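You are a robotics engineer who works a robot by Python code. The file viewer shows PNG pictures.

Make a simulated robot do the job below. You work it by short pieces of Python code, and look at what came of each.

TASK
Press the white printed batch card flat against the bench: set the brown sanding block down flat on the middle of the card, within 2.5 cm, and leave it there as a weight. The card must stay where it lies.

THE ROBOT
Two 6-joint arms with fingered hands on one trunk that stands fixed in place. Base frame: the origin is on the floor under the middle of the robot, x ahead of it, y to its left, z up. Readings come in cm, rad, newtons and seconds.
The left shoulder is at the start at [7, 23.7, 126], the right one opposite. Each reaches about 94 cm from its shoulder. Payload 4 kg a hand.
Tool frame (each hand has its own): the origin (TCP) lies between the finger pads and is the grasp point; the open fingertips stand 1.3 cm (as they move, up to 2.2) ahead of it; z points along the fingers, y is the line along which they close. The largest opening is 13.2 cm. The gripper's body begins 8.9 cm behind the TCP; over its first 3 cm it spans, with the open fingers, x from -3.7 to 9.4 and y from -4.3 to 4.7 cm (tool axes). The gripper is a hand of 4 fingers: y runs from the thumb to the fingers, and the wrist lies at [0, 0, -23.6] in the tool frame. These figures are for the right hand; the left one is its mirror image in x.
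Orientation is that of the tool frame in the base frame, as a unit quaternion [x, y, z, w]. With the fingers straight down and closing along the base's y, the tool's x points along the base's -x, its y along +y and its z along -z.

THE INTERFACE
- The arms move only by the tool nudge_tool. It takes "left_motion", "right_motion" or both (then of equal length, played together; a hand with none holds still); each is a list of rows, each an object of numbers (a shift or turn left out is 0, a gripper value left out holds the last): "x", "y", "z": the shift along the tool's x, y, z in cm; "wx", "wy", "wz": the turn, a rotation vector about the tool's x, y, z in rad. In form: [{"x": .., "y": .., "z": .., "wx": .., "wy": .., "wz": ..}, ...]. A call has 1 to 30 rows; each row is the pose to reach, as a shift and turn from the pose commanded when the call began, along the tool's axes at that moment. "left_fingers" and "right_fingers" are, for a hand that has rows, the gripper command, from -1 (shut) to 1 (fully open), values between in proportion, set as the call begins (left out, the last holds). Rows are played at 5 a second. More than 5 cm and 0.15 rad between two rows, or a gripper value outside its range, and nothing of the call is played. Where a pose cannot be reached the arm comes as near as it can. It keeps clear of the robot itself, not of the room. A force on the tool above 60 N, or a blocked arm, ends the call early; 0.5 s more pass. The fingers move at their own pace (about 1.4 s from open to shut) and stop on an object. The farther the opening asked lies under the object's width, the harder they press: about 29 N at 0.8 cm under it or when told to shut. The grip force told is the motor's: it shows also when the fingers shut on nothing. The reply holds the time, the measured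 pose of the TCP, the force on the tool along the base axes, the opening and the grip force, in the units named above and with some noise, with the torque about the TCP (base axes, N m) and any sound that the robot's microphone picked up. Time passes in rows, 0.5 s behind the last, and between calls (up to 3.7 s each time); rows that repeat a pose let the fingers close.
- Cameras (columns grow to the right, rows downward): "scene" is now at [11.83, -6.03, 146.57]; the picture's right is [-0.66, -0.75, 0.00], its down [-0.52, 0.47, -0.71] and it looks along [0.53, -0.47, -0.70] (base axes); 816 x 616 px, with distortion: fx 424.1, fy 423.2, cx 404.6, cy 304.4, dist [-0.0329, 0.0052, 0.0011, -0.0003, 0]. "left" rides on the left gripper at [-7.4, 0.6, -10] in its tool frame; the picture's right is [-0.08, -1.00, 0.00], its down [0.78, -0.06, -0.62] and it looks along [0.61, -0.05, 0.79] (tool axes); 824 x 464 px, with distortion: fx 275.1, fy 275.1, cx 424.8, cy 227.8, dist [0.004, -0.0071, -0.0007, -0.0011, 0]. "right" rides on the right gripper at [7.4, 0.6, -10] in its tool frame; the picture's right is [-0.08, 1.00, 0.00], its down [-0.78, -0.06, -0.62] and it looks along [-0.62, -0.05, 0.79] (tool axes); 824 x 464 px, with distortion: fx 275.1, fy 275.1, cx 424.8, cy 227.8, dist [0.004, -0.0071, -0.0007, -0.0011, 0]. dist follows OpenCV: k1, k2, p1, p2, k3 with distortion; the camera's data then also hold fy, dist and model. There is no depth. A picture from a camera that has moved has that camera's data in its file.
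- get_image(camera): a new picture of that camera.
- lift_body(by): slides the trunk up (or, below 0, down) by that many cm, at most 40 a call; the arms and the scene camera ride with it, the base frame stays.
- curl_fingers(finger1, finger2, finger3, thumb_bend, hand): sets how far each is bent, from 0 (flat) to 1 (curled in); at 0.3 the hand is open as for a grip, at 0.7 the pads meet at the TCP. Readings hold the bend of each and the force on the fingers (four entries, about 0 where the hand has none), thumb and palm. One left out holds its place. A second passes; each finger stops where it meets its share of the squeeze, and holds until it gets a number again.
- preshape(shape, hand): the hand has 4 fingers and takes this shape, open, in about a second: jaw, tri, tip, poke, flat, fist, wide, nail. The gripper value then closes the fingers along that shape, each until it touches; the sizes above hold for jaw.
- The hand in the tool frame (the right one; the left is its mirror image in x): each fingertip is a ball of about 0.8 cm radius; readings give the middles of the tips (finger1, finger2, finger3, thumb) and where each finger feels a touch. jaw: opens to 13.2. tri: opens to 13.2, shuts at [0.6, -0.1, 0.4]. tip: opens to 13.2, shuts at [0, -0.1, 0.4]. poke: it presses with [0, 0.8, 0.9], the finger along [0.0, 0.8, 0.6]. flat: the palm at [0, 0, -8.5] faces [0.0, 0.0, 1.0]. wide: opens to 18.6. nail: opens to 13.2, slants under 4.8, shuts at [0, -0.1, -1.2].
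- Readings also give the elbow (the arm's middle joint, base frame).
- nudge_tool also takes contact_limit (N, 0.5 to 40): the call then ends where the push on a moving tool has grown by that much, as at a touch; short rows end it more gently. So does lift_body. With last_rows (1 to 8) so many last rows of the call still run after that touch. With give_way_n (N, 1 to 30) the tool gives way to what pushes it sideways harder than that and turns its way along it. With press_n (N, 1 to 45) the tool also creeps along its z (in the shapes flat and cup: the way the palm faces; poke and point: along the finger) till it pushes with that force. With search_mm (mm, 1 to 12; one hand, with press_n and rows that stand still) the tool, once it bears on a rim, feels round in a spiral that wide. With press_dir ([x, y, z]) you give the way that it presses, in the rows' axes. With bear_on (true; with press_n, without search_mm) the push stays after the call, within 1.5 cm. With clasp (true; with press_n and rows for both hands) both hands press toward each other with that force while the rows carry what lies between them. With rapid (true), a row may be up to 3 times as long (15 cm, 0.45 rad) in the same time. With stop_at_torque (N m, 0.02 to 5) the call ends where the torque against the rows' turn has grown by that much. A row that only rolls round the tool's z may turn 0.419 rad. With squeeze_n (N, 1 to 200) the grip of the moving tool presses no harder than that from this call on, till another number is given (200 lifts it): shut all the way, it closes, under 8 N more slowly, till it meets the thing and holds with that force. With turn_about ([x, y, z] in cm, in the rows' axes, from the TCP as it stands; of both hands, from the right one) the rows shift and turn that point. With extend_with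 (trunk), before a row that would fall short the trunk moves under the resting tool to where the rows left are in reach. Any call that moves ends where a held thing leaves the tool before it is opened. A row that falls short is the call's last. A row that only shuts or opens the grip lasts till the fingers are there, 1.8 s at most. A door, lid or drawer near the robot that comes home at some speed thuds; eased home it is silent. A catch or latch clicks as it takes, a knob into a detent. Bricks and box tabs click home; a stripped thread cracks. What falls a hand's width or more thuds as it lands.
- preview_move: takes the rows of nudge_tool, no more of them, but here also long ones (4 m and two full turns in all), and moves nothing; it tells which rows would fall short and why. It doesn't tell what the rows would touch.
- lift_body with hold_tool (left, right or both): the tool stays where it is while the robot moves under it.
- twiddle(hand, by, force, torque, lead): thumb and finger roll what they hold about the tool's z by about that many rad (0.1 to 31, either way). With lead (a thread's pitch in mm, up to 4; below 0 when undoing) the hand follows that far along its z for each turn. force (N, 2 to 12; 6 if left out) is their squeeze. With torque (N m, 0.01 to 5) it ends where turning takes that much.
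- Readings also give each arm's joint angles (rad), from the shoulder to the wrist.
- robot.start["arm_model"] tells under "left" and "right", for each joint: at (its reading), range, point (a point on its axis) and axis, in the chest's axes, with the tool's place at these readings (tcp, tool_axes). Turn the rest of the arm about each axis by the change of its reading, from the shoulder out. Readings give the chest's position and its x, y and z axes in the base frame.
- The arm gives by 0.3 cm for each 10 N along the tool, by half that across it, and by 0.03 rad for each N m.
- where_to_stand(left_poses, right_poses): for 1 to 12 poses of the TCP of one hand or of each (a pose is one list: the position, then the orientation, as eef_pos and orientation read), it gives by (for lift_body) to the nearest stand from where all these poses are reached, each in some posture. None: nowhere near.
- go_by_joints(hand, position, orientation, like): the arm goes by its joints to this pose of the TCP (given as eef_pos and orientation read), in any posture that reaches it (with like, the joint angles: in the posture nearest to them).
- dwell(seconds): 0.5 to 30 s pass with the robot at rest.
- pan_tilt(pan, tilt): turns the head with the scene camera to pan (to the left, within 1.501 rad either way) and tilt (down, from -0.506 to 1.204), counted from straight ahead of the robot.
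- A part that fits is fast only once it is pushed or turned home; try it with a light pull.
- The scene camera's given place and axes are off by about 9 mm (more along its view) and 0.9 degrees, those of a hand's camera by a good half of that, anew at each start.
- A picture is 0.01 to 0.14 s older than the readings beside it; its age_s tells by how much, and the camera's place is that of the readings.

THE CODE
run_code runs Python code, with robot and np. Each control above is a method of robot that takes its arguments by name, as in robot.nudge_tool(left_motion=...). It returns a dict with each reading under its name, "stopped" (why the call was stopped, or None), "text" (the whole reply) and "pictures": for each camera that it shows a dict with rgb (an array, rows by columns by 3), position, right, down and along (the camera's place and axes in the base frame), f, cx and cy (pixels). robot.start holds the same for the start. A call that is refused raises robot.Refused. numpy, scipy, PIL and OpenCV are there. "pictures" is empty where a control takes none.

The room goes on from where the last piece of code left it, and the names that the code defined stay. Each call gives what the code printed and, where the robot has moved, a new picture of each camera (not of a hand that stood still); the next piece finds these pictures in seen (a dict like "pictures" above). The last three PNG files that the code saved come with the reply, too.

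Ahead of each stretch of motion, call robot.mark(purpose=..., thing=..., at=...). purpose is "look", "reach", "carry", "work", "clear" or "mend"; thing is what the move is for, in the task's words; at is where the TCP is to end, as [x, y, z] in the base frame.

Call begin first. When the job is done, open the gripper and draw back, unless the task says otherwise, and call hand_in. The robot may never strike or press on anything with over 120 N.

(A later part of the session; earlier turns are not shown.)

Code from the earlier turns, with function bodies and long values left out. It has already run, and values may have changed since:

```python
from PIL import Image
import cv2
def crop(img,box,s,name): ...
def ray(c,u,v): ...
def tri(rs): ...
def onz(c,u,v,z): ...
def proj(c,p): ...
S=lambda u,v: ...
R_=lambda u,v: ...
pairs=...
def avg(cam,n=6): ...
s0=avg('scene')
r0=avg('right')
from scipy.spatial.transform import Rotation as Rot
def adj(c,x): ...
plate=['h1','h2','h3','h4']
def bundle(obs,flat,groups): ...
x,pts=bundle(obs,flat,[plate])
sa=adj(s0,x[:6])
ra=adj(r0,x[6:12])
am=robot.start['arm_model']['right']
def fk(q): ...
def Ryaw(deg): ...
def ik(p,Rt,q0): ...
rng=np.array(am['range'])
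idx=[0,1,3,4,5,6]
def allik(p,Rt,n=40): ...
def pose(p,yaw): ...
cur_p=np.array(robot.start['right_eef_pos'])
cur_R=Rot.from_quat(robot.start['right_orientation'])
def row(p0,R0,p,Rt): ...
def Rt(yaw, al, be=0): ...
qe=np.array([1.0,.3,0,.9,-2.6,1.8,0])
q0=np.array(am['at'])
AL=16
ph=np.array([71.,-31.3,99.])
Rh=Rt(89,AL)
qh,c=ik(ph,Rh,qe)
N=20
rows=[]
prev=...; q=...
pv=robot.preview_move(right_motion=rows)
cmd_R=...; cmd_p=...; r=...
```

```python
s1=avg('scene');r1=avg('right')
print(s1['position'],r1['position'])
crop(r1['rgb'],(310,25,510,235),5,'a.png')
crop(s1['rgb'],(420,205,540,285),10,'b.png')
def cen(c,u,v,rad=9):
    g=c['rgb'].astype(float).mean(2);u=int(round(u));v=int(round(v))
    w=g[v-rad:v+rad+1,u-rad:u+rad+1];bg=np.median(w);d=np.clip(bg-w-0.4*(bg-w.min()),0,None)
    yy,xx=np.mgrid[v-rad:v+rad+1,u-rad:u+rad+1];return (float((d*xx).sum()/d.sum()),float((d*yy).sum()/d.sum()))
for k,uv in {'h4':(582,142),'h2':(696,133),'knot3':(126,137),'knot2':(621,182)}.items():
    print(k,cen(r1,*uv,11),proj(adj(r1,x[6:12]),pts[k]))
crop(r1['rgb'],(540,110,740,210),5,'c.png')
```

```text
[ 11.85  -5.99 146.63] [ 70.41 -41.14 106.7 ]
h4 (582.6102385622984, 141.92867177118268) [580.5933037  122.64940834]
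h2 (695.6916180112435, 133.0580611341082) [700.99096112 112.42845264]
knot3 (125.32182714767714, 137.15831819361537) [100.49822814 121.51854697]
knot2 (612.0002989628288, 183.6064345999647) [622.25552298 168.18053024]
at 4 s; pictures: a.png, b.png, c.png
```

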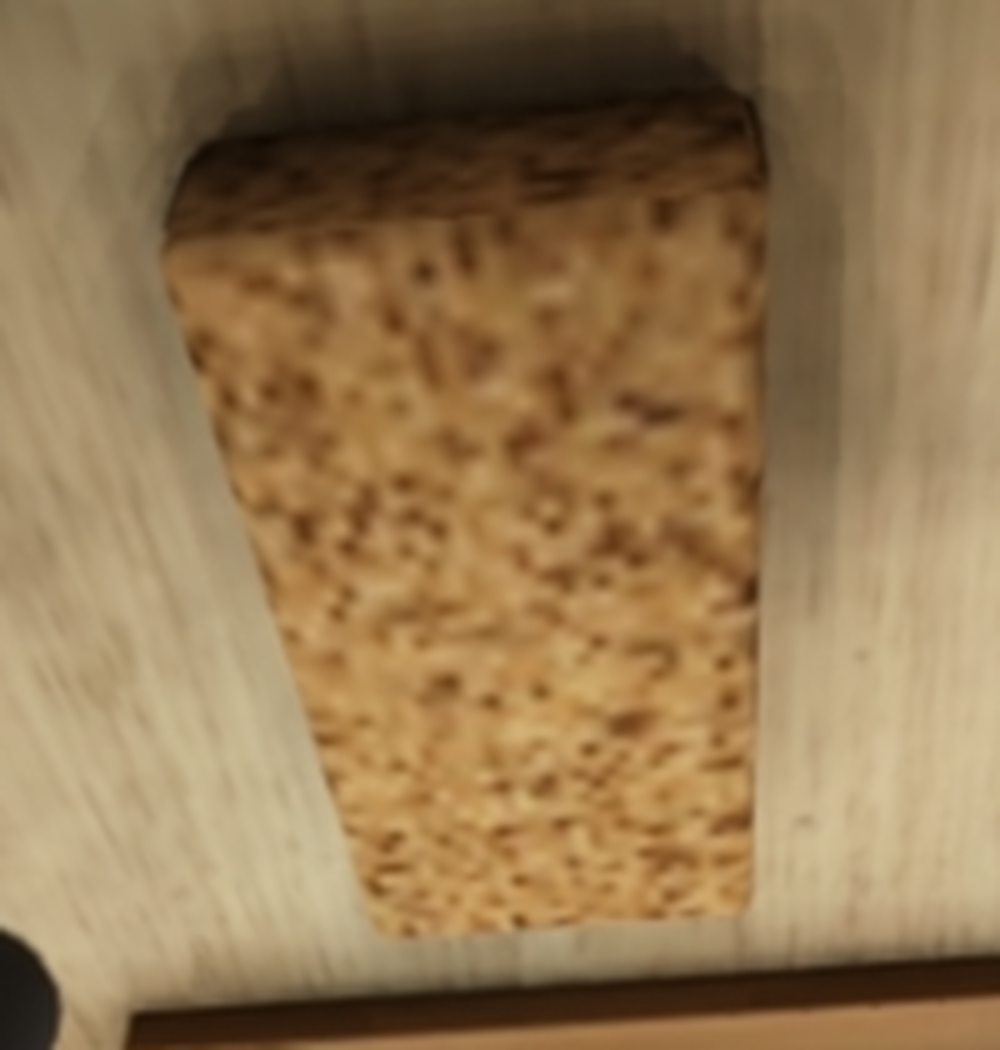

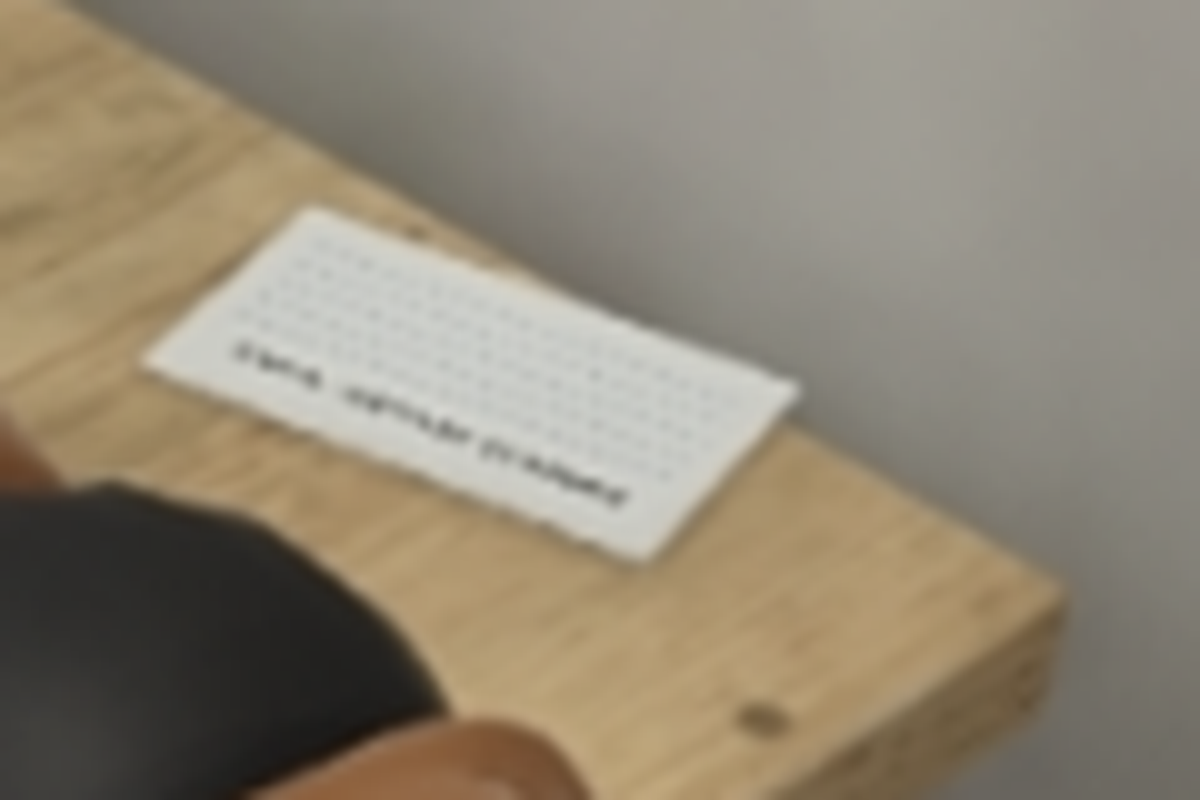

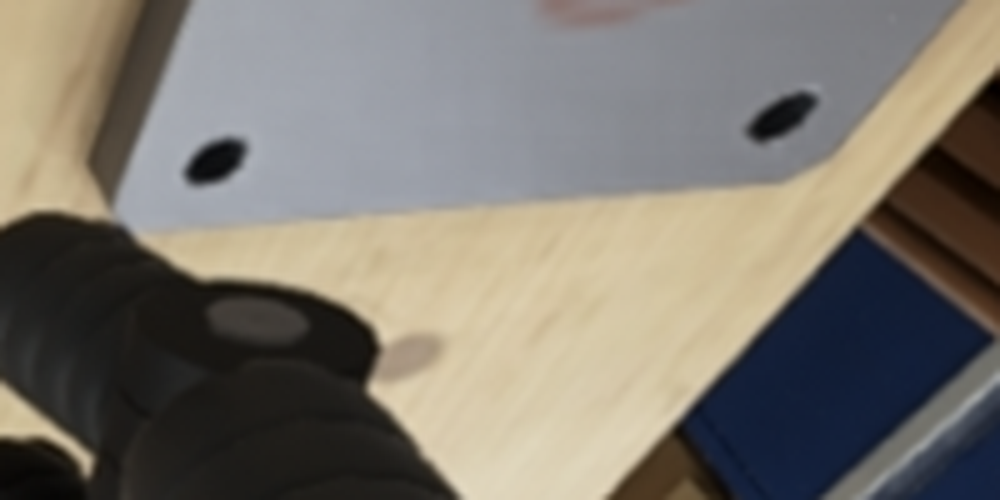

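```python
A=lambda u,v:(310+u/5-.5,25+v/5-.5)
B=lambda u,v:(420+u/10-.5,205+v/10-.5)
C=lambda u,v:(260+u/9-.5,170+v/9-.5)
D=lambda u,v:(260+u/12-.5,250+v/12-.5)
obs={}
for k in ['h1','h2','h3','h4','knot1','knot2','knot3','spot']:
    rad=3 if k=='spot' else 4
    obs[k]=[(s0,'s',cen(s0,*S(*pairs[k][0]),rad)),(r0,'r',cen(r0,*R_(*pairs[k][1]),rad))]
obs['h4'].append((r1,'r',(582.6,141.9)));obs['h2'].append((r1,'r',(695.7,133.1)))
obs['knot3'].append((r1,'r',(125.3,137.2)));obs['knot2'].append((r1,'r',(540+408/5-.5,110+357/5-.5)))
obs['corner']=[(s1,'s',B(1068,592)),(r0,'r',C(62,135))]
obs['c1']=[(s1,'s',B(138,362)),(r0,'r',C(812,840))]
obs['c2']=[(s1,'s',B(645,567)),(r0,'r',C(503,402))]
obs['c3']=[(s1,'s',B(311,202)),(r0,'r',C(514,914))]
flat=['corner','knot1','knot2','knot3','spot','c1','c2','c3']
x,pts=bundle(obs,flat,[plate])
for k,p in pts.items():print(k,p.round(2))
sa=adj(s0,x[:6]);sb=adj(s1,x[:6]);ra=adj(r0,x[6:12]);rb=adj(r1,x[6:12]);zt=x[12]
c4=onz(sb,*B(806,385),zt);print('c4',c4)
card=np.array([pts['c1'],pts['c2'],c4,pts['c3']]);cc=card.mean(0);print('card centre',cc,[np.linalg.norm(card[i]-card[i-1]).round(2) for i in range(4)])
d=card[0]-card[1]+card[3]-card[2];cyaw=np.degrees(np.arctan2(d[1],d[0]));print(cyaw)
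bt={'b1':(D(680,152),R_(858,525),A(158,245)),'b2':(D(893,335),R_(858,437),A(770,183)),'b3':(D(318,640),R_(1078,432),A(750,912)),'b4':(D(112,445),R_(1066,517),A(378,940))}
bl=[]
for k,(a,b,c) in bt.items():
    p,e=tri([ray(sa,*a),ray(ra,*b),ray(rb,*c)]);bl.append(p);print(k,p.round(2),np.round(e,2))
bl=np.array(bl);zb=bl[:,2].mean()
bl2=np.array([onz(rb,*v[2],zb) for v in bt.values()]);print(bl2.round(2),bl2.mean(0))
d=bl2[2]-bl2[1]+bl2[3]-bl2[0];print(np.degrees(np.arctan2(d[1],d[0])))
print('bottom',onz(sa,*D(343,748),zt),onz(sa,*D(903,442),zt),onz(rb,*A(205,140),zt),onz(rb,*A(745,90),zt))
```

```text
cost 4.510330154846214 cams [-3.100e-01  5.500e-02 -4.040e-01 -0.000e+00 -1.300e-02 -1.000e-03
  2.060e-01 -1.870e-01 -1.072e+00  4.000e-03  4.000e-03 -2.000e-03] z [90.04 91.21] +- 0.45
h1 [ 52.21 -40.83  91.21]
h2 [ 52.29 -29.22  91.21]
h3 [ 59.81 -40.86  91.21]
h4 [ 59.9  -29.26  91.21]
knot1 [ 49.42 -62.45  90.03]
knot2 [ 54.23 -23.74  90.04]
knot3 [ 92.03 -32.15  90.03]
spot [ 63.63 -39.58  90.03]
corner [ 47.9  -70.61  90.03]
c1 [ 66.85 -61.35  90.04]
c2 [ 54.37 -64.45  90.03]
c3 [ 68.76 -68.89  90.04]
c4 [ 56.30506465 -72.06449795  90.03517797]
card centre [ 61.5704765  -66.68971509  90.03667633] [np.float64(7.78), np.float64(12.86), np.float64(7.85), np.float64(12.85)]
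14.124604432632477
b1 [ 74.61 -35.9   92.67] [0.11 0.1  0.04]
b2 [ 68.39 -35.96  92.43] [0.19 0.27 0.15]
b3 [ 68.43 -25.25  92.66] [0.1  0.14 0.23]
b4 [ 74.57 -25.05  92.71] [0.09 0.05 0.07]
[[ 74.61 -35.91  92.62]
 [ 68.47 -35.9   92.62]
 [ 68.54 -24.92  92.62]
 [ 74.67 -24.9   92.62]] [ 71.57322753 -30.40676596  92.6153474 ]
89.67514861368794
bottom [ 68.66689195 -25.34536336  90.03517797] [ 68.76958117 -36.02919644  90.03517797] [ 74.51133651 -35.86501575  90.03517797] [ 68.47588694 -35.78236277  90.03517797]
at 4 s; pictures: none, as the robot has not moved
```

```python
st=robot.get_image(camera='right')
pm=np.array(st['right_eef_pos']);Rm=Rot.from_quat(st['right_orientation'])
im=cv2.resize(r1['rgb'],None,fx=4,fy=4,interpolation=cv2.INTER_CUBIC)
im=(255*(im/255.)**.55).astype(np.uint8)
for cam,col in((r1,(255,0,0)),(rb,(0,255,0))):
    for t in st['right_fingertips']:
        p=pm+Rm.apply(t);uv=proj(cam,p);dist=(p-cam['position'])@cam['along']
        cv2.circle(im,tuple(int(v) for v in (uv+.5)*4),int(4*275*.8/dist),col,1)
Image.fromarray(im[560:1160,1040:2440]).save('a.png')
im=cv2.resize(s1['rgb'],None,fx=8,fy=8,interpolation=cv2.INTER_CUBIC)
im=(255*(im/255.)**.6).astype(np.uint8)
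for cam,col in((s1,(255,0,0)),(sb,(0,255,0))):
    for t in st['right_fingertips']:
        p=pm+Rm.apply(t);uv=proj(cam,p);dist=(p-cam['position'])@cam['along']
        cv2.circle(im,tuple(int(v) for v in (uv+.5)*8),int(8*424*.8/dist),col,1)
Image.fromarray(im[215*8:300*8,265*8:355*8]).save('b.png')
```

```text
Traceback (most recent call last):
  File "code11", line 3, in <module>
    pm=np.array(st['right_eef_pos']);Rm=Rot.from_quat(st['right_orientation'])
                ~~^^^^^^^^^^^^^^^^^
KeyError: 'right_eef_pos'
at 4 s; pictures: none, as the robot has not moved
```

```python
st=r
pm=np.array(st['right_eef_pos']);Rm=Rot.from_quat(st['right_orientation'])
im=cv2.resize(r1['rgb'],None,fx=4,fy=4,interpolation=cv2.INTER_CUBIC)
im=(255*(im/255.)**.55).astype(np.uint8)
for cam,col in((r1,(255,0,0)),(rb,(0,255,0))):
    for t in st['right_fingertips']:
        p=pm+Rm.apply(t);uv=proj(cam,p);dist=(p-cam['position'])@cam['along']
        cv2.circle(im,tuple(int(v) for v in (uv+.5)*4),int(4*275*.8/dist),col,1)
Image.fromarray(im[560:1160,1040:2440]).save('a.png')
im=cv2.resize(s1['rgb'],None,fx=8,fy=8,interpolation=cv2.INTER_CUBIC)
im=(255*(im/255.)**.6).astype(np.uint8)
for cam,col in((s1,(255,0,0)),(sb,(0,255,0))):
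    for t in st['right_fingertips']:
        p=pm+Rm.apply(t);uv=proj(cam,p);dist=(p-cam['position'])@cam['along']
        cv2.circle(im,tuple(int(v) for v in (uv+.5)*8),int(8*424*.8/dist),col,1)
Image.fromarray(im[215*8:300*8,265*8:355*8]).save('b.png')
```

```text
at 4 s; pictures: a.png, b.png
```

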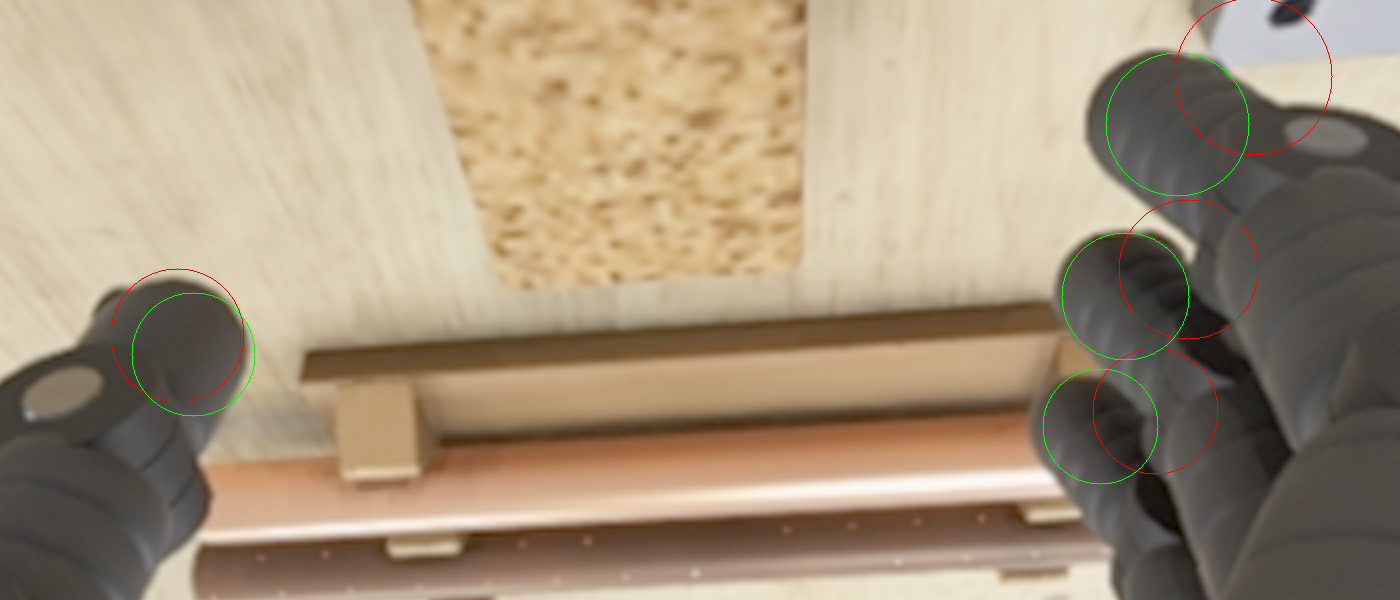

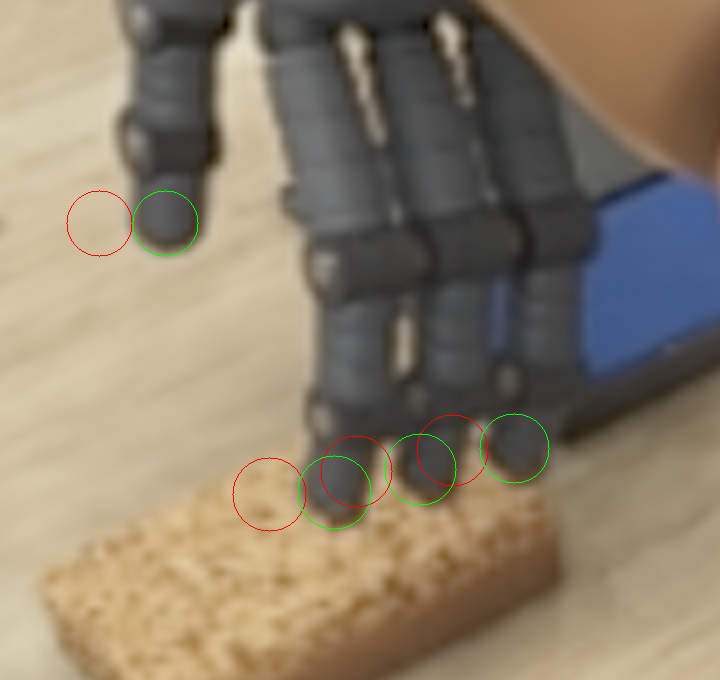

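```python
from scipy.spatial.transform import Slerp
def path(way,n):
    # way: list of (p,R) starting at the commanded pose
    out=[]
    for (pa,Ra),(pb,Rb),k in zip(way[:-1],way[1:],n):
        sl=Slerp([0,1],Rot.concatenate([Ra,Rb]))
        for i in range(1,k+1):out.append((np.array(pa)+(np.array(pb)-np.array(pa))*i/k,sl(i/k)))
    return out
AL=13
pg=np.array([71.55,-30.55,92.1]);Rg=Rt(89.7,AL)
ps=path([(cmd_p,cmd_R),(np.array([71.5,-30.6,95.]),Rg),(pg,Rg)],[4,5])
rows=[row(cmd_p,cmd_R,p,R) for p,R in ps]
pv=robot.preview_move(right_motion=rows);print(pv['text'])
assert 'every row is in reach' in pv['text']
robot.mark(purpose='reach',thing='brown sanding block',at=list(map(float,pg)))
r=robot.nudge_tool(right_motion=rows,contact_limit=4)
def show(r):print('stopped',r['stopped'],{k[6:]:v for k,v in r.items() if k.startswith('right_')})
show(r)
if r['stopped'] is None:
    cmd_p,cmd_R=pg,Rg
    r=robot.nudge_tool(right_motion=[{'x':0}],right_fingers=-1,squeeze_n=15);print(r['text'])
```

```text
every row is in reach
right fingertips at the last pose, as now bent (base frame): [[65.6, -32.7, 91.2], [65.6, -30.4, 91.7], [65.6, -28.2, 92.2], [77.5, -30.6, 91.8]]
stopped stopped in row 7 (right hand): the force on the tool changed by as much as was asked; the commanded pose now lies on the row's line, as far along as the tool got {'eef_pos': [71.47, -30.65, 94.38], 'orientation': [-0.702, 0.703, 0.078, 0.082], 'contact_force': [-0.4, -0.1, 0.1], 'wrist_torque': [0.02, 0.01, 0.01], 'width': 10.05, 'grip_force': 0.1, 'shape': 'jaw', 'bend': [0.39, 0.39, 0.39, 0.4], 'finger forces': [0.1, 0.1, 0.1, 0.0, 0.1, 0.0], 'fingertips': [[2.32, 5.92, 0.4], [-0.04, 5.81, 0.48], [-2.22, 5.88, 0.5], [0.04, -6.09, 0.44]], 'joint angles': [1.004, 0.208, 0.0, 0.873, -2.787, 1.902, -0.061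], 'elbow': [38.25, -30.92, 109.94]}
at 7 s; pictures: scene, right
```

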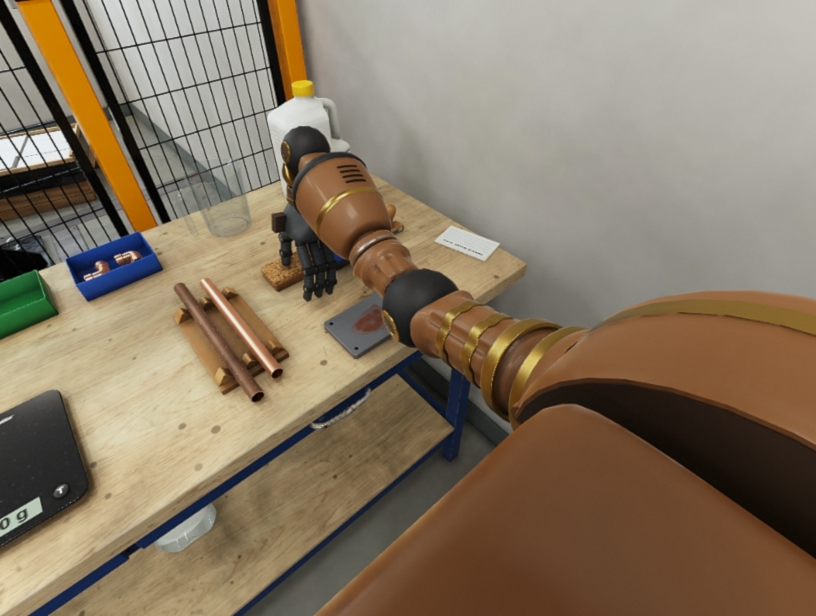

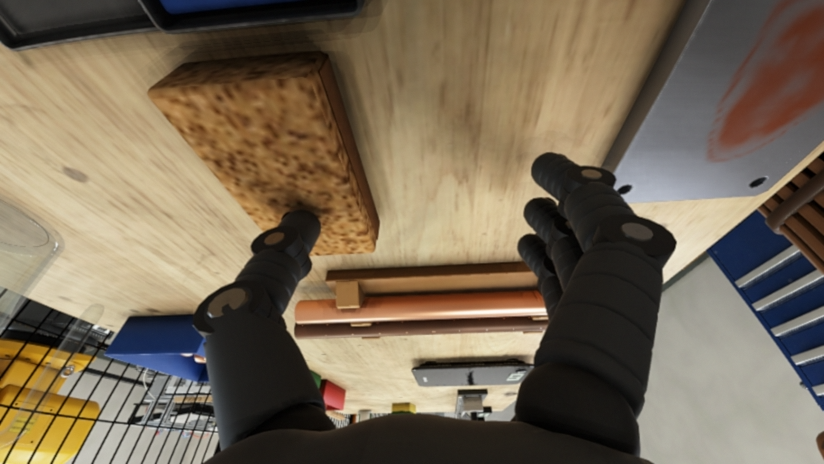

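```python
print(r['text'])
s2=avg('scene');r2=avg('right')
sc=adj(s2,x[:6]);rc=adj(r2,x[6:12])
crop(r2['rgb'],(130,30,410,280),4,'a.png')
crop(s2['rgb'],(245,215,365,315),9,'b.png')
df=np.abs(s2['rgb'].astype(int)-s1['rgb']).max(2).clip(0,80)*3
Image.fromarray(df.astype(np.uint8)).save('c.png')
s3=robot.get_image(camera='right')['pictures']['right'];print(np.abs(s3['rgb'].astype(int)-seen['right']['rgb'])[50:250,150:380].mean())
```

```text
t: 7.3
left_eef_pos: [43.48, 37.05, 111.39]
left_orientation: [-0.001, 1.0, 0.0, 0.0]
left_contact_force: [0.6, -1.0, 0.2]
left_wrist_torque: [0.0, 0.01, 0.03]
left_width: 13.17
left_grip_force: 0.1
left_shape: jaw
left_bend: [0.3, 0.3, 0.3, 0.3]
left_finger forces: [0.0, 0.0, 0.0, 0.0, 0.0, 0.1]
left_fingertips: [[-2.33, 7.46, 0.51], [-0.02, 7.4, 0.47], [2.3, 7.48, 0.47], [-0.05, -7.68, 0.36]]
left_joint angles: [-0.202, 2.449, 0.0, 2.114, -0.857, 0.974, -1.161]
left_elbow: [15.56, 46.46, 152.41]
right_eef_pos: [71.47, -30.65, 94.38]
right_orientation: [-0.702, 0.703, 0.078, 0.082]
right_contact_force: [-0.4, -0.1, 0.1]
right_wrist_torque: [0.02, 0.01, 0.01]
right_width: 10.05
right_grip_force: 0.1
right_shape: jaw
right_bend: [0.39, 0.39, 0.39, 0.4]
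right_finger forces: [0.1, 0.1, 0.1, 0.0, 0.1, 0.0]
right_fingertips: [[2.32, 5.92, 0.4], [-0.04, 5.81, 0.48], [-2.22, 5.88, 0.5], [0.04, -6.09, 0.44]]
right_joint angles: [1.004, 0.208, 0.0, 0.873, -2.787, 1.902, -0.061]
right_elbow: [38.25, -30.92, 109.94]
right joints allow a turn about the tool's z of: [2.967, -2.793]
trunk travel left (down, up): [-74.3, 19.7]
chest position: [0.09, 0.02, 126.07]
chest axes: [[1.0, 0.0001, -0.0006], [-0.0001, 1.0, 0.0], [0.0006, 0.0, 1.0]]
head pan, tilt: [-0.726, 0.777]
stopped in row 7 (right hand): the force on the tool changed by as much as was asked; the commanded pose now lies on the row's line, as far along as the tool got
2.7772608695652172
at 7 s; pictures: a.png, b.png, c.png
```

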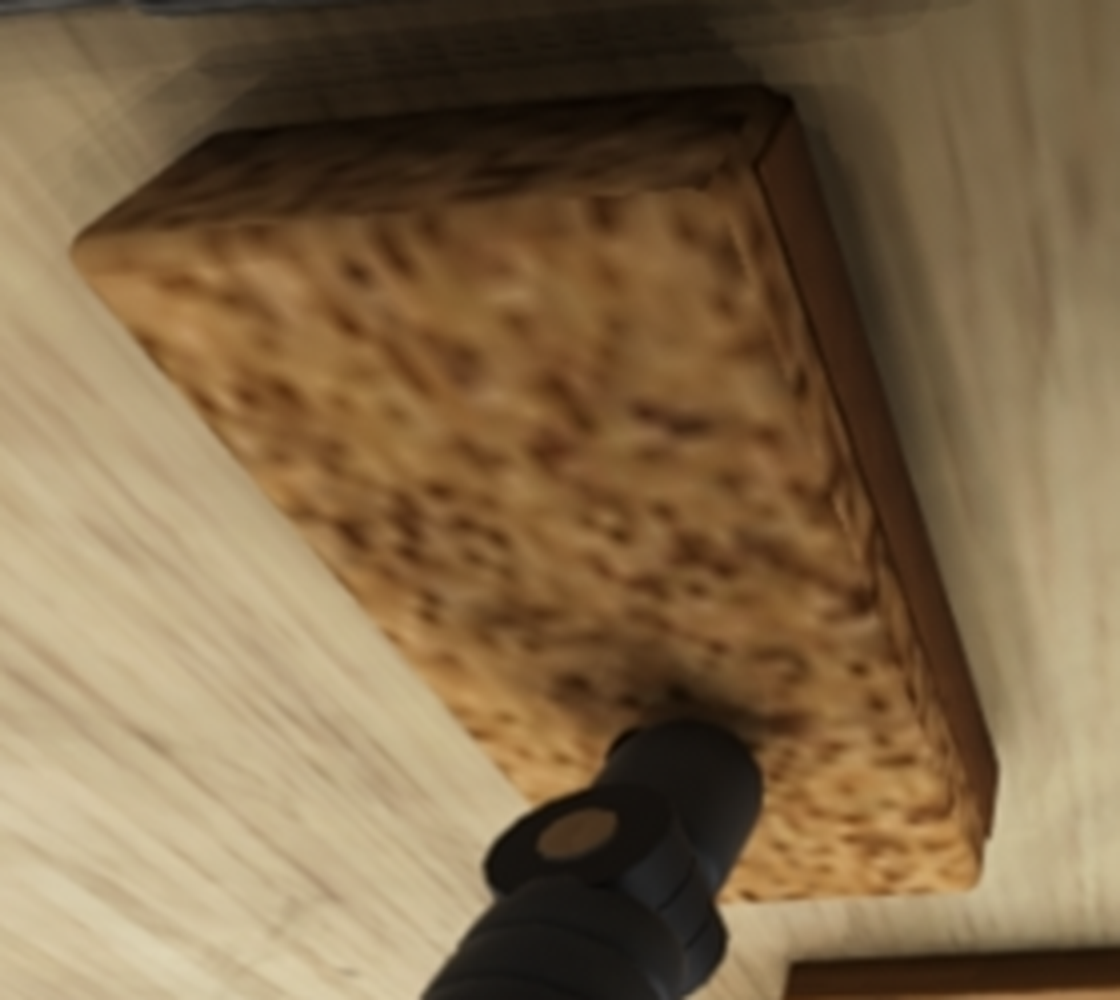

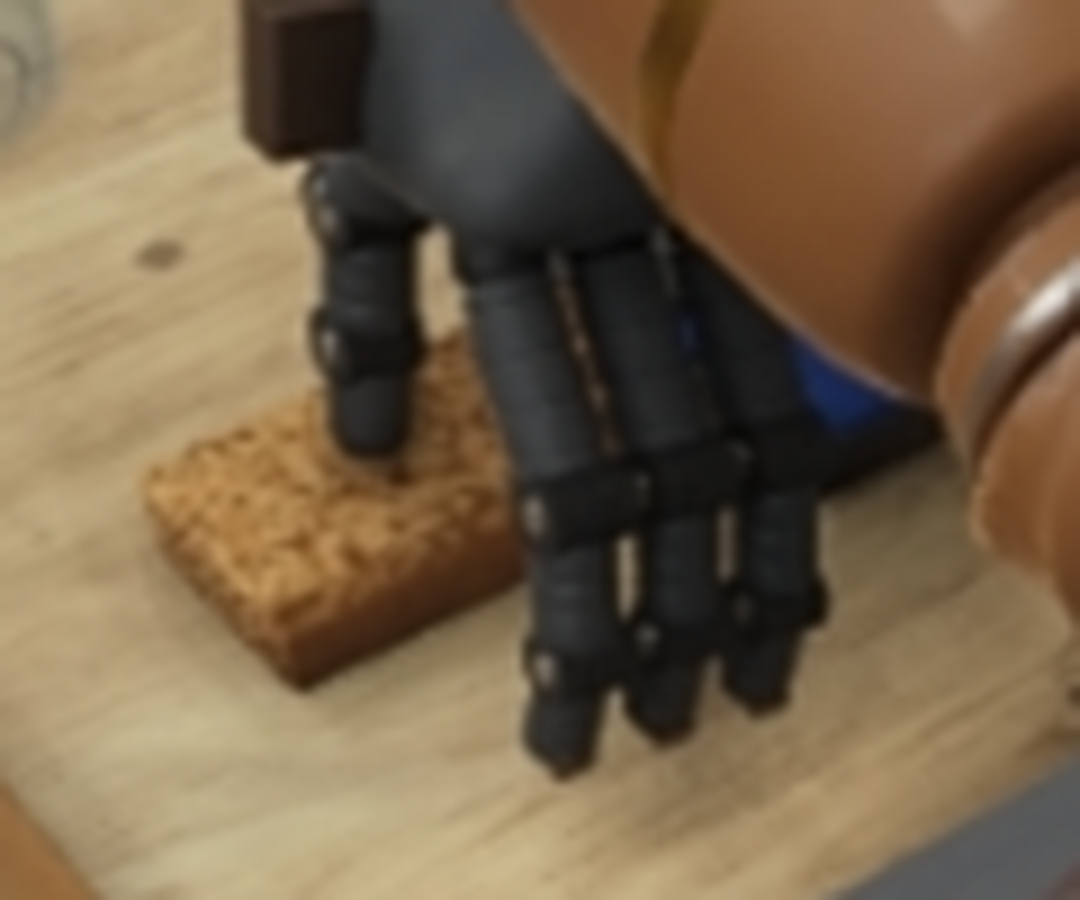

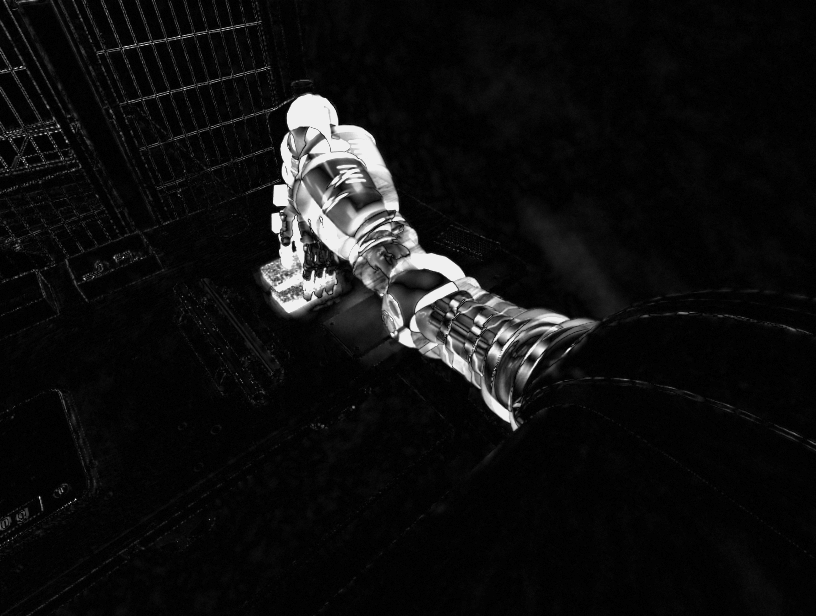

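```python
E=lambda u,v:(130+u/4-.5,30+v/4-.5)
F=lambda u,v:(245+u/9-.5,215+v/9-.5)
print('top',[onz(rc,*E(*uv),92.62).round(2) for uv in [(66,250),(732,183),(982,892)]])
print('bot',[onz(rc,*E(*uv),zt).round(2) for uv in [(215,133),(785,84),(1000,772)]])
print('scene',onz(sc,*F(303,692),zt).round(2),onz(sc,*F(138,480),92.62).round(2))
print(tri([ray(sc,*F(303,692)),ray(rc,*E(1000,772))]))
for al in (10,13,16):
  for dz in (0,-3,-6):
    out=[]
    for z in (92.1,96,99):
        q,c=ik(np.array([77.2,-30.5,z-dz]),Rt(89.7,al),r['right_joint angles']);out.append((q[idx].round(2).tolist(),round(c,3)))
    print(al,dz,out)
```

```text
top [array([ 81.01, -37.16,  92.62]), array([ 74.76, -37.22,  92.62]), array([ 74.94, -26.13,  92.62])]
bot [array([ 81.01, -37.19,  90.04]), array([ 74.87, -37.15,  90.04]), array([ 74.87, -26.15,  90.04])]
scene [ 75.08 -26.76  90.04] [ 80.97 -26.48  92.62]
(array([ 74.71903936, -26.61560993,  90.40501927]), [0.03307831349039146, 0.0330783134904226])
10 0 [([1.33, 0.15, 0.18, -2.93, 1.51, -0.15], np.float64(0.664)), ([1.39, 0.15, 0.18, -2.94, 1.58, -0.15], np.float64(0.301)), ([1.43, 0.16, 0.18, -2.95, 1.62, -0.14], np.float64(0.18))]
10 -3 [([1.37, 0.15, 0.18, -2.94, 1.56, -0.15], np.float64(0.359)), ([1.43, 0.16, 0.18, -2.95, 1.62, -0.14], np.float64(0.18)), ([1.47, 0.16, 0.18, -2.95, 1.66, -0.13], np.float64(0.137))]
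10 -6 [([1.42, 0.16, 0.18, -2.95, 1.61, -0.14], np.float64(0.206)), ([1.47, 0.16, 0.18, -2.95, 1.66, -0.13], np.float64(0.137)), ([1.51, 0.16, 0.18, -2.96, 1.71, -0.13], np.float64(0.15))]
13 0 [([1.33, 0.17, 0.18, -2.88, 1.52, -0.17], np.float64(0.885)), ([1.38, 0.17, 0.18, -2.89, 1.58, -0.16], np.float64(0.445)), ([1.42, 0.17, 0.18, -2.89, 1.63, -0.15], np.float64(0.289))]
13 -3 [([1.37, 0.17, 0.18, -2.88, 1.57, -0.16], np.float64(0.518)), ([1.42, 0.17, 0.18, -2.89, 1.63, -0.15], np.float64(0.289)), ([1.47, 0.17, 0.18, -2.9, 1.67, -0.14], np.float64(0.229))]
13 -6 [([1.41, 0.17, 0.18, -2.89, 1.61, -0.16], np.float64(0.324)), ([1.47, 0.17, 0.18, -2.9, 1.67, -0.14], np.float64(0.229)), ([1.51, 0.17, 0.18, -2.91, 1.71, -0.14], np.float64(0.24))]
16 0 [([1.32, 0.19, 0.18, -2.82, 1.52, -0.19], np.float64(1.17)), ([1.38, 0.19, 0.18, -2.83, 1.59, -0.18], np.float64(0.64)), ([1.42, 0.19, 0.18, -2.84, 1.63, -0.17], np.float64(0.44))]
16 -3 [([1.36, 0.19, 0.18, -2.83, 1.57, -0.18], np.float64(0.73)), ([1.42, 0.19, 0.18, -2.84, 1.63, -0.17], np.float64(0.44)), ([1.46, 0.19, 0.18, -2.85, 1.67, -0.15], np.float64(0.357))]
16 -6 [([1.41, 0.19, 0.18, -2.84, 1.62, -0.17], np.float64(0.486)), ([1.46, 0.19, 0.18, -2.85, 1.67, -0.15], np.float64(0.357)), ([1.51, 0.19, 0.18, -2.85, 1.71, -0.14], np.float64(0.362))]
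at 7 s; pictures: none, as the robot has not moved
```

```python
cmd_p=np.array([71.5,-30.6,94.38]);cmd_R=Rg
print(Rt(89.7,13,3).apply([0,0,-23.6]))
for al in (13,15):
 for be in (0,-2,-4):
  for X in (75.2,76):
    R_t=Rt(89.6,al,be);p=np.array([X,-31.75,92.1])
    q,c=ik(p,R_t,r['right_joint angles'])
    pv=robot.preview_move(right_motion=[row(cmd_p,cmd_R,p+[0,0,3],R_t),row(cmd_p,cmd_R,p,R_t)])
    print(al,be,X,R_t.apply([0,0,-23.6]).round(1),q[idx].round(2),round(c,3),pv['text'][:200].replace('\n',' | '))
```

```text
[-1.26287046 -5.29502953 22.9636195 ]
13 0 75.2 [-0.  -5.3 23. ] [ 1.29  0.19  0.24 -2.86  1.58 -0.18] 0.0 every row is in reach | right fingertips at the last pose, as now bent (base frame): [[69.2, -33.9, 91.2], [69.3, -31.6, 91.7], [69.3, -29.4, 92.2], [81.3, -31.8, 91.8]]
13 0 76 [-0.  -5.3 23. ] [ 1.32  0.19  0.18 -2.87  1.54 -0.19] 0.168 right hand would fall short: row 1, 2 (row 1: joint 4 at its end (1 is at the shoulder); short by 0.5 cm and 0.0 rad; the last pose is in reach with the trunk moved by -10.0 cm; with extend_with the r
13 -2 75.2 [ 0.8 -5.3 23. ] [ 1.32  0.19  0.18 -2.88  1.57 -0.19] 0.18 right hand would fall short: row 1, 2 (row 1: joint 4 at its end (1 is at the shoulder); short by 0.6 cm and 0.0 rad; the last pose is in reach with the trunk moved by -5.0 cm; with extend_with the ro
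13 -2 76 [ 0.8 -5.3 23. ] [ 1.33  0.19  0.18 -2.88  1.56 -0.19] 0.734 right hand would fall short: row 1, 2 (row 1: joint 4 at its end (1 is at the shoulder); short by 1.3 cm and 0.017 rad; no clear posture reaches the last pose from here; it does with the tool turned b
13 -4 75.2 [ 1.6 -5.3 22.9] [ 1.33  0.19  0.18 -2.89  1.59 -0.19] 0.76 right hand would fall short: row 1, 2 (row 1: joint 4 at its end (1 is at the shoulder); short by 1.1 cm and 0.017 rad; no clear posture reaches the last pose from here; it does with the tool turned b
13 -4 76 [ 1.6 -5.3 22.9] [ 1.33  0.19  0.18 -2.89  1.58 -0.19] 1.7 right hand would fall short: row 1, 2 (row 1: joint 4 at its end (1 is at the shoulder); short by 1.7 cm and 0.035 rad; no clear posture reaches the last pose from here; it does with the tool turned b
15 0 75.2 [-0.  -6.1 22.8] [ 1.32  0.2   0.18 -2.83  1.55 -0.21] 0.006 every row is in reach | right fingertips at the last pose, as now bent (base frame): [[69.3, -33.8, 91.1], [69.3, -31.6, 91.7], [69.3, -29.4, 92.3], [81.3, -31.7, 91.8]]
15 0 76 [-0.  -6.1 22.8] [ 1.32  0.2   0.18 -2.84  1.54 -0.2 ] 0.261 right hand would fall short: row 1, 2 (row 1: joint 4 at its end (1 is at the shoulder); short by 0.5 cm and 0.0 rad; the last pose is in reach with the trunk moved by -10.0 cm; with extend_with the r
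15 -2 75.2 [ 0.8 -6.1 22.8] [ 1.32  0.2   0.18 -2.84  1.57 -0.2 ] 0.276 right hand would fall short: row 1, 2 (row 1: joint 4 at its end (1 is at the shoulder); short by 0.5 cm and 0.0 rad; the last pose is in reach with the trunk moved by -10.0 cm; with extend_with the r
15 -2 76 [ 0.8 -6.1 22.8] [ 1.32  0.2   0.18 -2.84  1.56 -0.2 ] 0.914 right hand would fall short: row 1, 2 (row 1: joint 4 at its end (1 is at the shoulder); short by 1.1 cm and 0.017 rad; no clear posture reaches the last pose from here; it does with the tool turned b
15 -4 75.2 [ 1.6 -6.1 22.7] [ 1.32  0.2   0.18 -2.85  1.6  -0.2 ] 0.943 right hand would fall short: row 1, 2 (row 1: joint 4 at its end (1 is at the shoulder); short by 1.0 cm and 0.017 rad; no clear posture reaches the last pose from here; it does with the tool turned b
15 -4 76 [ 1.6 -6.1 22.7] [ 1.32  0.2   0.18 -2.85  1.58 -0.2 ] 1.965 right hand would fall short: row 1, 2 (row 1: joint 4 at its end (1 is at the shoulder); short by 1.6 cm and 0.035 rad; no clear posture reaches the last pose from here; it does with the tool turned b
at 7 s; pictures: scene
```

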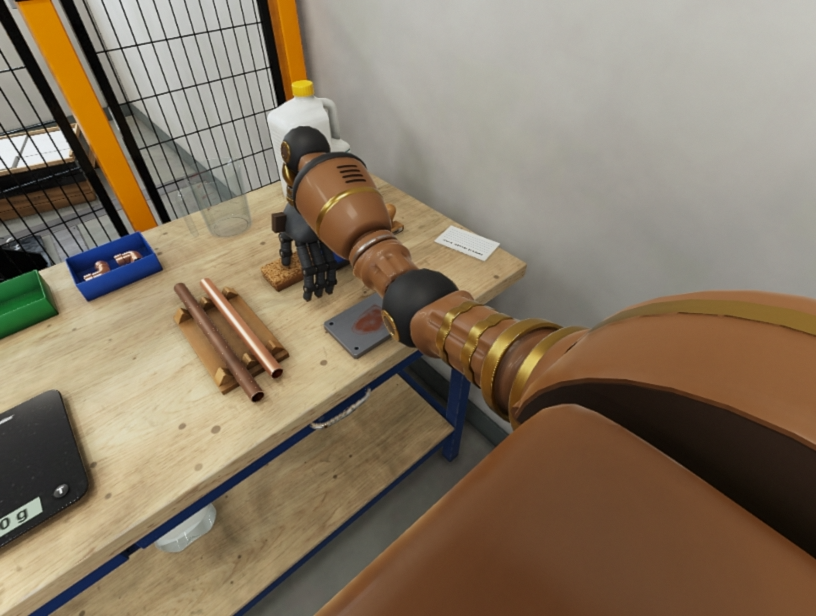

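```python
Rg=Rt(89.6,13.3,1.5);pg=np.array([75.1,-31.75,92.2])
ps=path([(cmd_p,cmd_R),(np.array([72.6,-30.95,95.0]),Rt(89.7,13,.5)),(np.array([74.6,-31.6,94.9]),Rg),(np.array([75.1,-31.75,94.2]),Rg),(pg,Rg)],[2,3,2,4])
rows=[row(cmd_p,cmd_R,p,R) for p,R in ps]
pv=robot.preview_move(right_motion=rows);print(pv['text'])
assert 'every row is in reach' in pv['text']
robot.mark(purpose='mend',thing='brown sanding block',at=list(map(float,pg)))
r=robot.nudge_tool(right_motion=rows,right_fingers=1,contact_limit=4);show(r)
if r['stopped'] is None:cmd_p,cmd_R=pg,Rg
```

```text
every row is in reach
right fingertips at the last pose, as now bent (base frame): [[69.2, -33.8, 91.1], [69.2, -31.6, 91.6], [69.2, -29.4, 92.2], [81.2, -31.8, 92.0]]
stopped None {'eef_pos': [75.06, -31.9, 92.22], 'orientation': [-0.699, 0.705, 0.073, 0.089], 'contact_force': [0.1, 0.0, -0.7], 'wrist_torque': [-0.02, 0.01, 0.01], 'width': 13.21, 'grip_force': 0.1, 'shape': 'jaw', 'bend': [0.3, 0.3, 0.3, 0.29], 'finger forces': [0.0, 0.0, 0.0, 0.1, 0.0, 0.0], 'fingertips': [[2.33, 7.48, 0.49], [-0.04, 7.38, 0.49], [-2.34, 7.44, 0.57], [0.04, -7.62, 0.38]], 'joint angles': [1.187, 0.201, 0.0, 0.456, -2.834, 1.663, -0.15], 'elbow': [40.67, -30.96, 115.86]}
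at 10 s; pictures: scene, right
```

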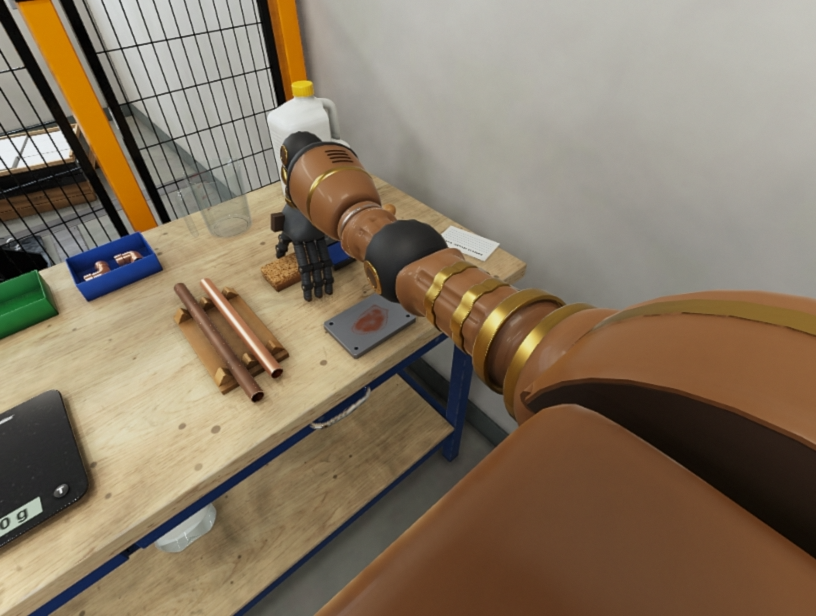

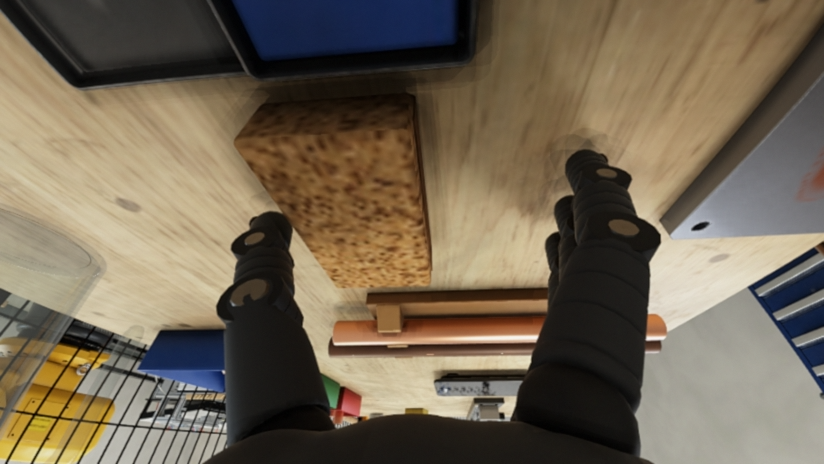

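```python
robot.mark(purpose='reach',thing='brown sanding block',at=list(map(float,pg)))
r=robot.nudge_tool(right_motion=[{'x':0}],right_fingers=-1,squeeze_n=14);show(r)
```

```text
stopped None {'eef_pos': [75.07, -31.89, 92.21], 'orientation': [-0.699, 0.705, 0.073, 0.089], 'contact_force': [0.0, 0.0, -0.2], 'mean force': [0.1, -0.02, 0.12], 'wrist_torque': [0.02, 0.05, -0.01], 'width': 5.71, 'grip_force': 14.3, 'shape': 'jaw', 'bend': [0.54, 0.55, 0.55, 0.51], 'finger forces': [3.2, 3.3, 3.3, 0.0, 10.0, 0.1], 'fingertips': [[2.29, 3.44, 0.53], [0.06, 3.24, 0.5], [-2.36, 3.31, 0.51], [0.04, -4.21, 0.41]], 'touch': [[2.3, 2.85, 0.51], [0.01, 2.67, 0.51], [-2.31, 2.69, 0.5], [0.04, -3.53, 0.3]], 'joint angles': [1.189, 0.199, 0.0, 0.454, -2.836, 1.662, -0.152], 'elbow': [40.61, -30.84, 116.02]}
at 14 s; pictures: scene, right
```

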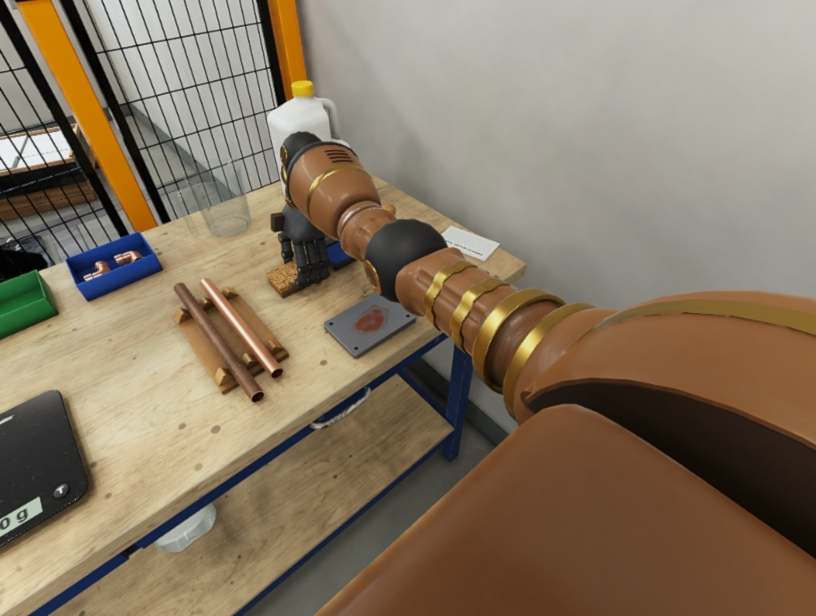

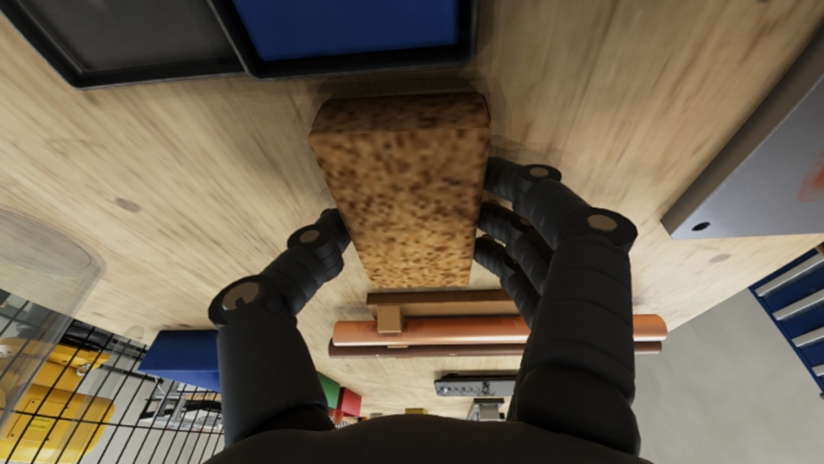

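```python
r3=avg('right');rd=adj(r3,x[6:12])
crop(r3['rgb'],(290,80,510,300),5,'a.png')
G=lambda u,v:(290+u/5-.5,80+v/5-.5)
tp=np.array([onz(rd,*uv,92.62) for uv in [(307,134),(491,124),(470.5,286),(372,288)]]);print(tp.round(2),tp.mean(0))
d=tp[2]-tp[1]+tp[3]-tp[0];print(np.degrees(np.arctan2(d[1],d[0])))
print([onz(rd,*uv,zt).round(2) for uv in [(328,97),(484,91)]])
```

```text
[[ 78.41 -37.21  92.62]
 [ 72.28 -37.09  92.62]
 [ 72.42 -25.67  92.62]
 [ 78.86 -25.88  92.62]] [ 75.49363856 -31.46159265  92.62      ]
88.5111964834371
[array([ 78.28, -37.21,  90.04]), array([ 72.15, -36.95,  90.04])]
at 14 s; pictures: a.png
```

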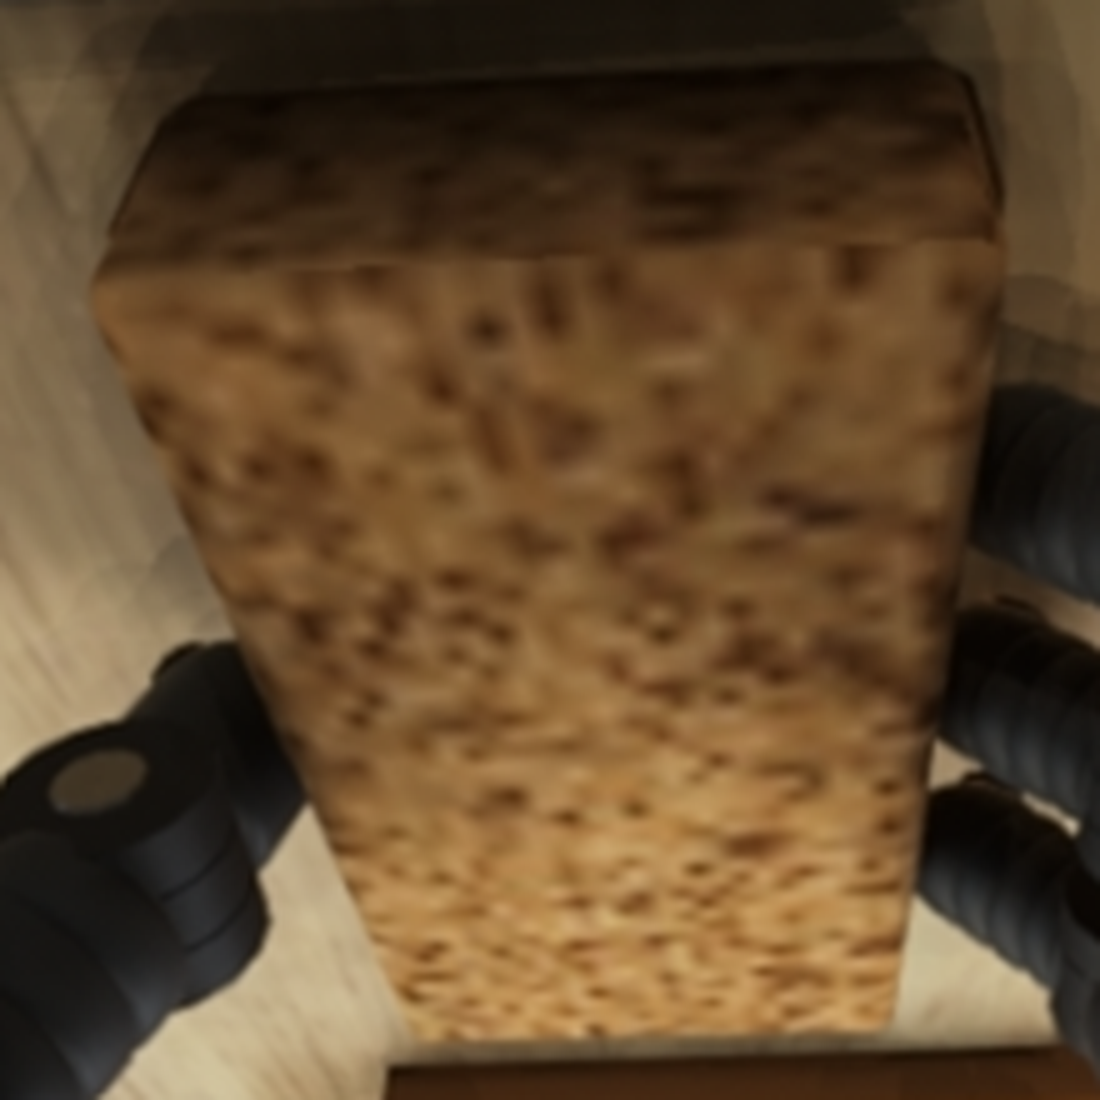

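```python
from scipy.interpolate import PchipInterpolator
cmd_p=np.array([75.07,-31.89,92.21])
off=np.array([75.42,-31.6,0])-np.array([75.07,-31.89,0]);dyaw=cyaw-88.6
Rz=lambda a:Rot.from_euler('z',a,degrees=True)
pt=np.array([cc[0],cc[1],92.25])-Rz(dyaw).apply(off);Rp=Rz(dyaw)*cmd_R;print(pt,dyaw)
W=np.array([np.r_[cmd_p,0],[74.4,-31.95,95,0],[71.5,-35,97.3,.1],[66,-47,97.8,.5],[62.3,-60,97.3,.88],np.r_[pt[:2],95.0,1]])
f=PchipInterpolator([0,3,6,11,16,21],W)
ps=[(f(i)[:3],Rz(dyaw*f(i)[3])*cmd_R) for i in range(1,22)]
print(max(np.linalg.norm(a[0]-b[0]) for a,b in zip(ps,ps[1:])),max((a[1].inv()*b[1]).magnitude() for a,b in zip(ps,ps[1:])))
rows=[row(cmd_p,cmd_R,p,R) for p,R in ps]
pv=robot.preview_move(right_motion=rows+[row(cmd_p,cmd_R,pt-[0,0,.5],Rp)]);print(pv['text'])
assert 'every row is in reach' in pv['text']
robot.mark(purpose='carry',thing='brown sanding block',at=list(map(float,ps[-1][0])))
r=robot.nudge_tool(right_motion=rows);show(r)
if r['stopped'] is None:cmd_p,cmd_R=ps[-1]
```

```text
[ 61.19737872 -66.43010376  92.25      ] -74.47539556736751
3.005501278737755 0.11812519073531837
every row is in reach
right fingertips at the last pose, as now bent (base frame): [[58.2, -63.6, 90.7], [60.4, -63.1, 91.2], [62.6, -62.5, 91.7], [62.3, -70.4, 91.5]]
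stopped None {'eef_pos': [60.95, -66.44, 94.99], 'orientation': [-0.13, 0.985, 0.002, 0.115], 'contact_force': [-1.1, 0.2, -0.8], 'wrist_torque': [-0.01, 0.0, 0.03], 'width': 5.7, 'grip_force': 13.7, 'shape': 'jaw', 'bend': [0.55, 0.55, 0.55, 0.5], 'finger forces': [4.6, 4.6, 4.4, 0.0, 13.8, 0.0], 'fingertips': [[2.31, 3.25, 0.45], [0.06, 3.24, 0.5], [-2.32, 3.23, 0.47], [0.04, -4.23, 0.34]], 'touch': [[2.37, 2.69, 0.54], [-0.05, 2.68, 0.52], [-2.33, 2.67, 0.46], [-0.03, -3.44, 0.28]], 'joint angles': [0.805, 0.82, 0.0, 0.901, -2.45, 1.656, 0.843], 'elbow': [26.77, -50.07, 111.37]}
at 19 s; pictures: scene, right
```

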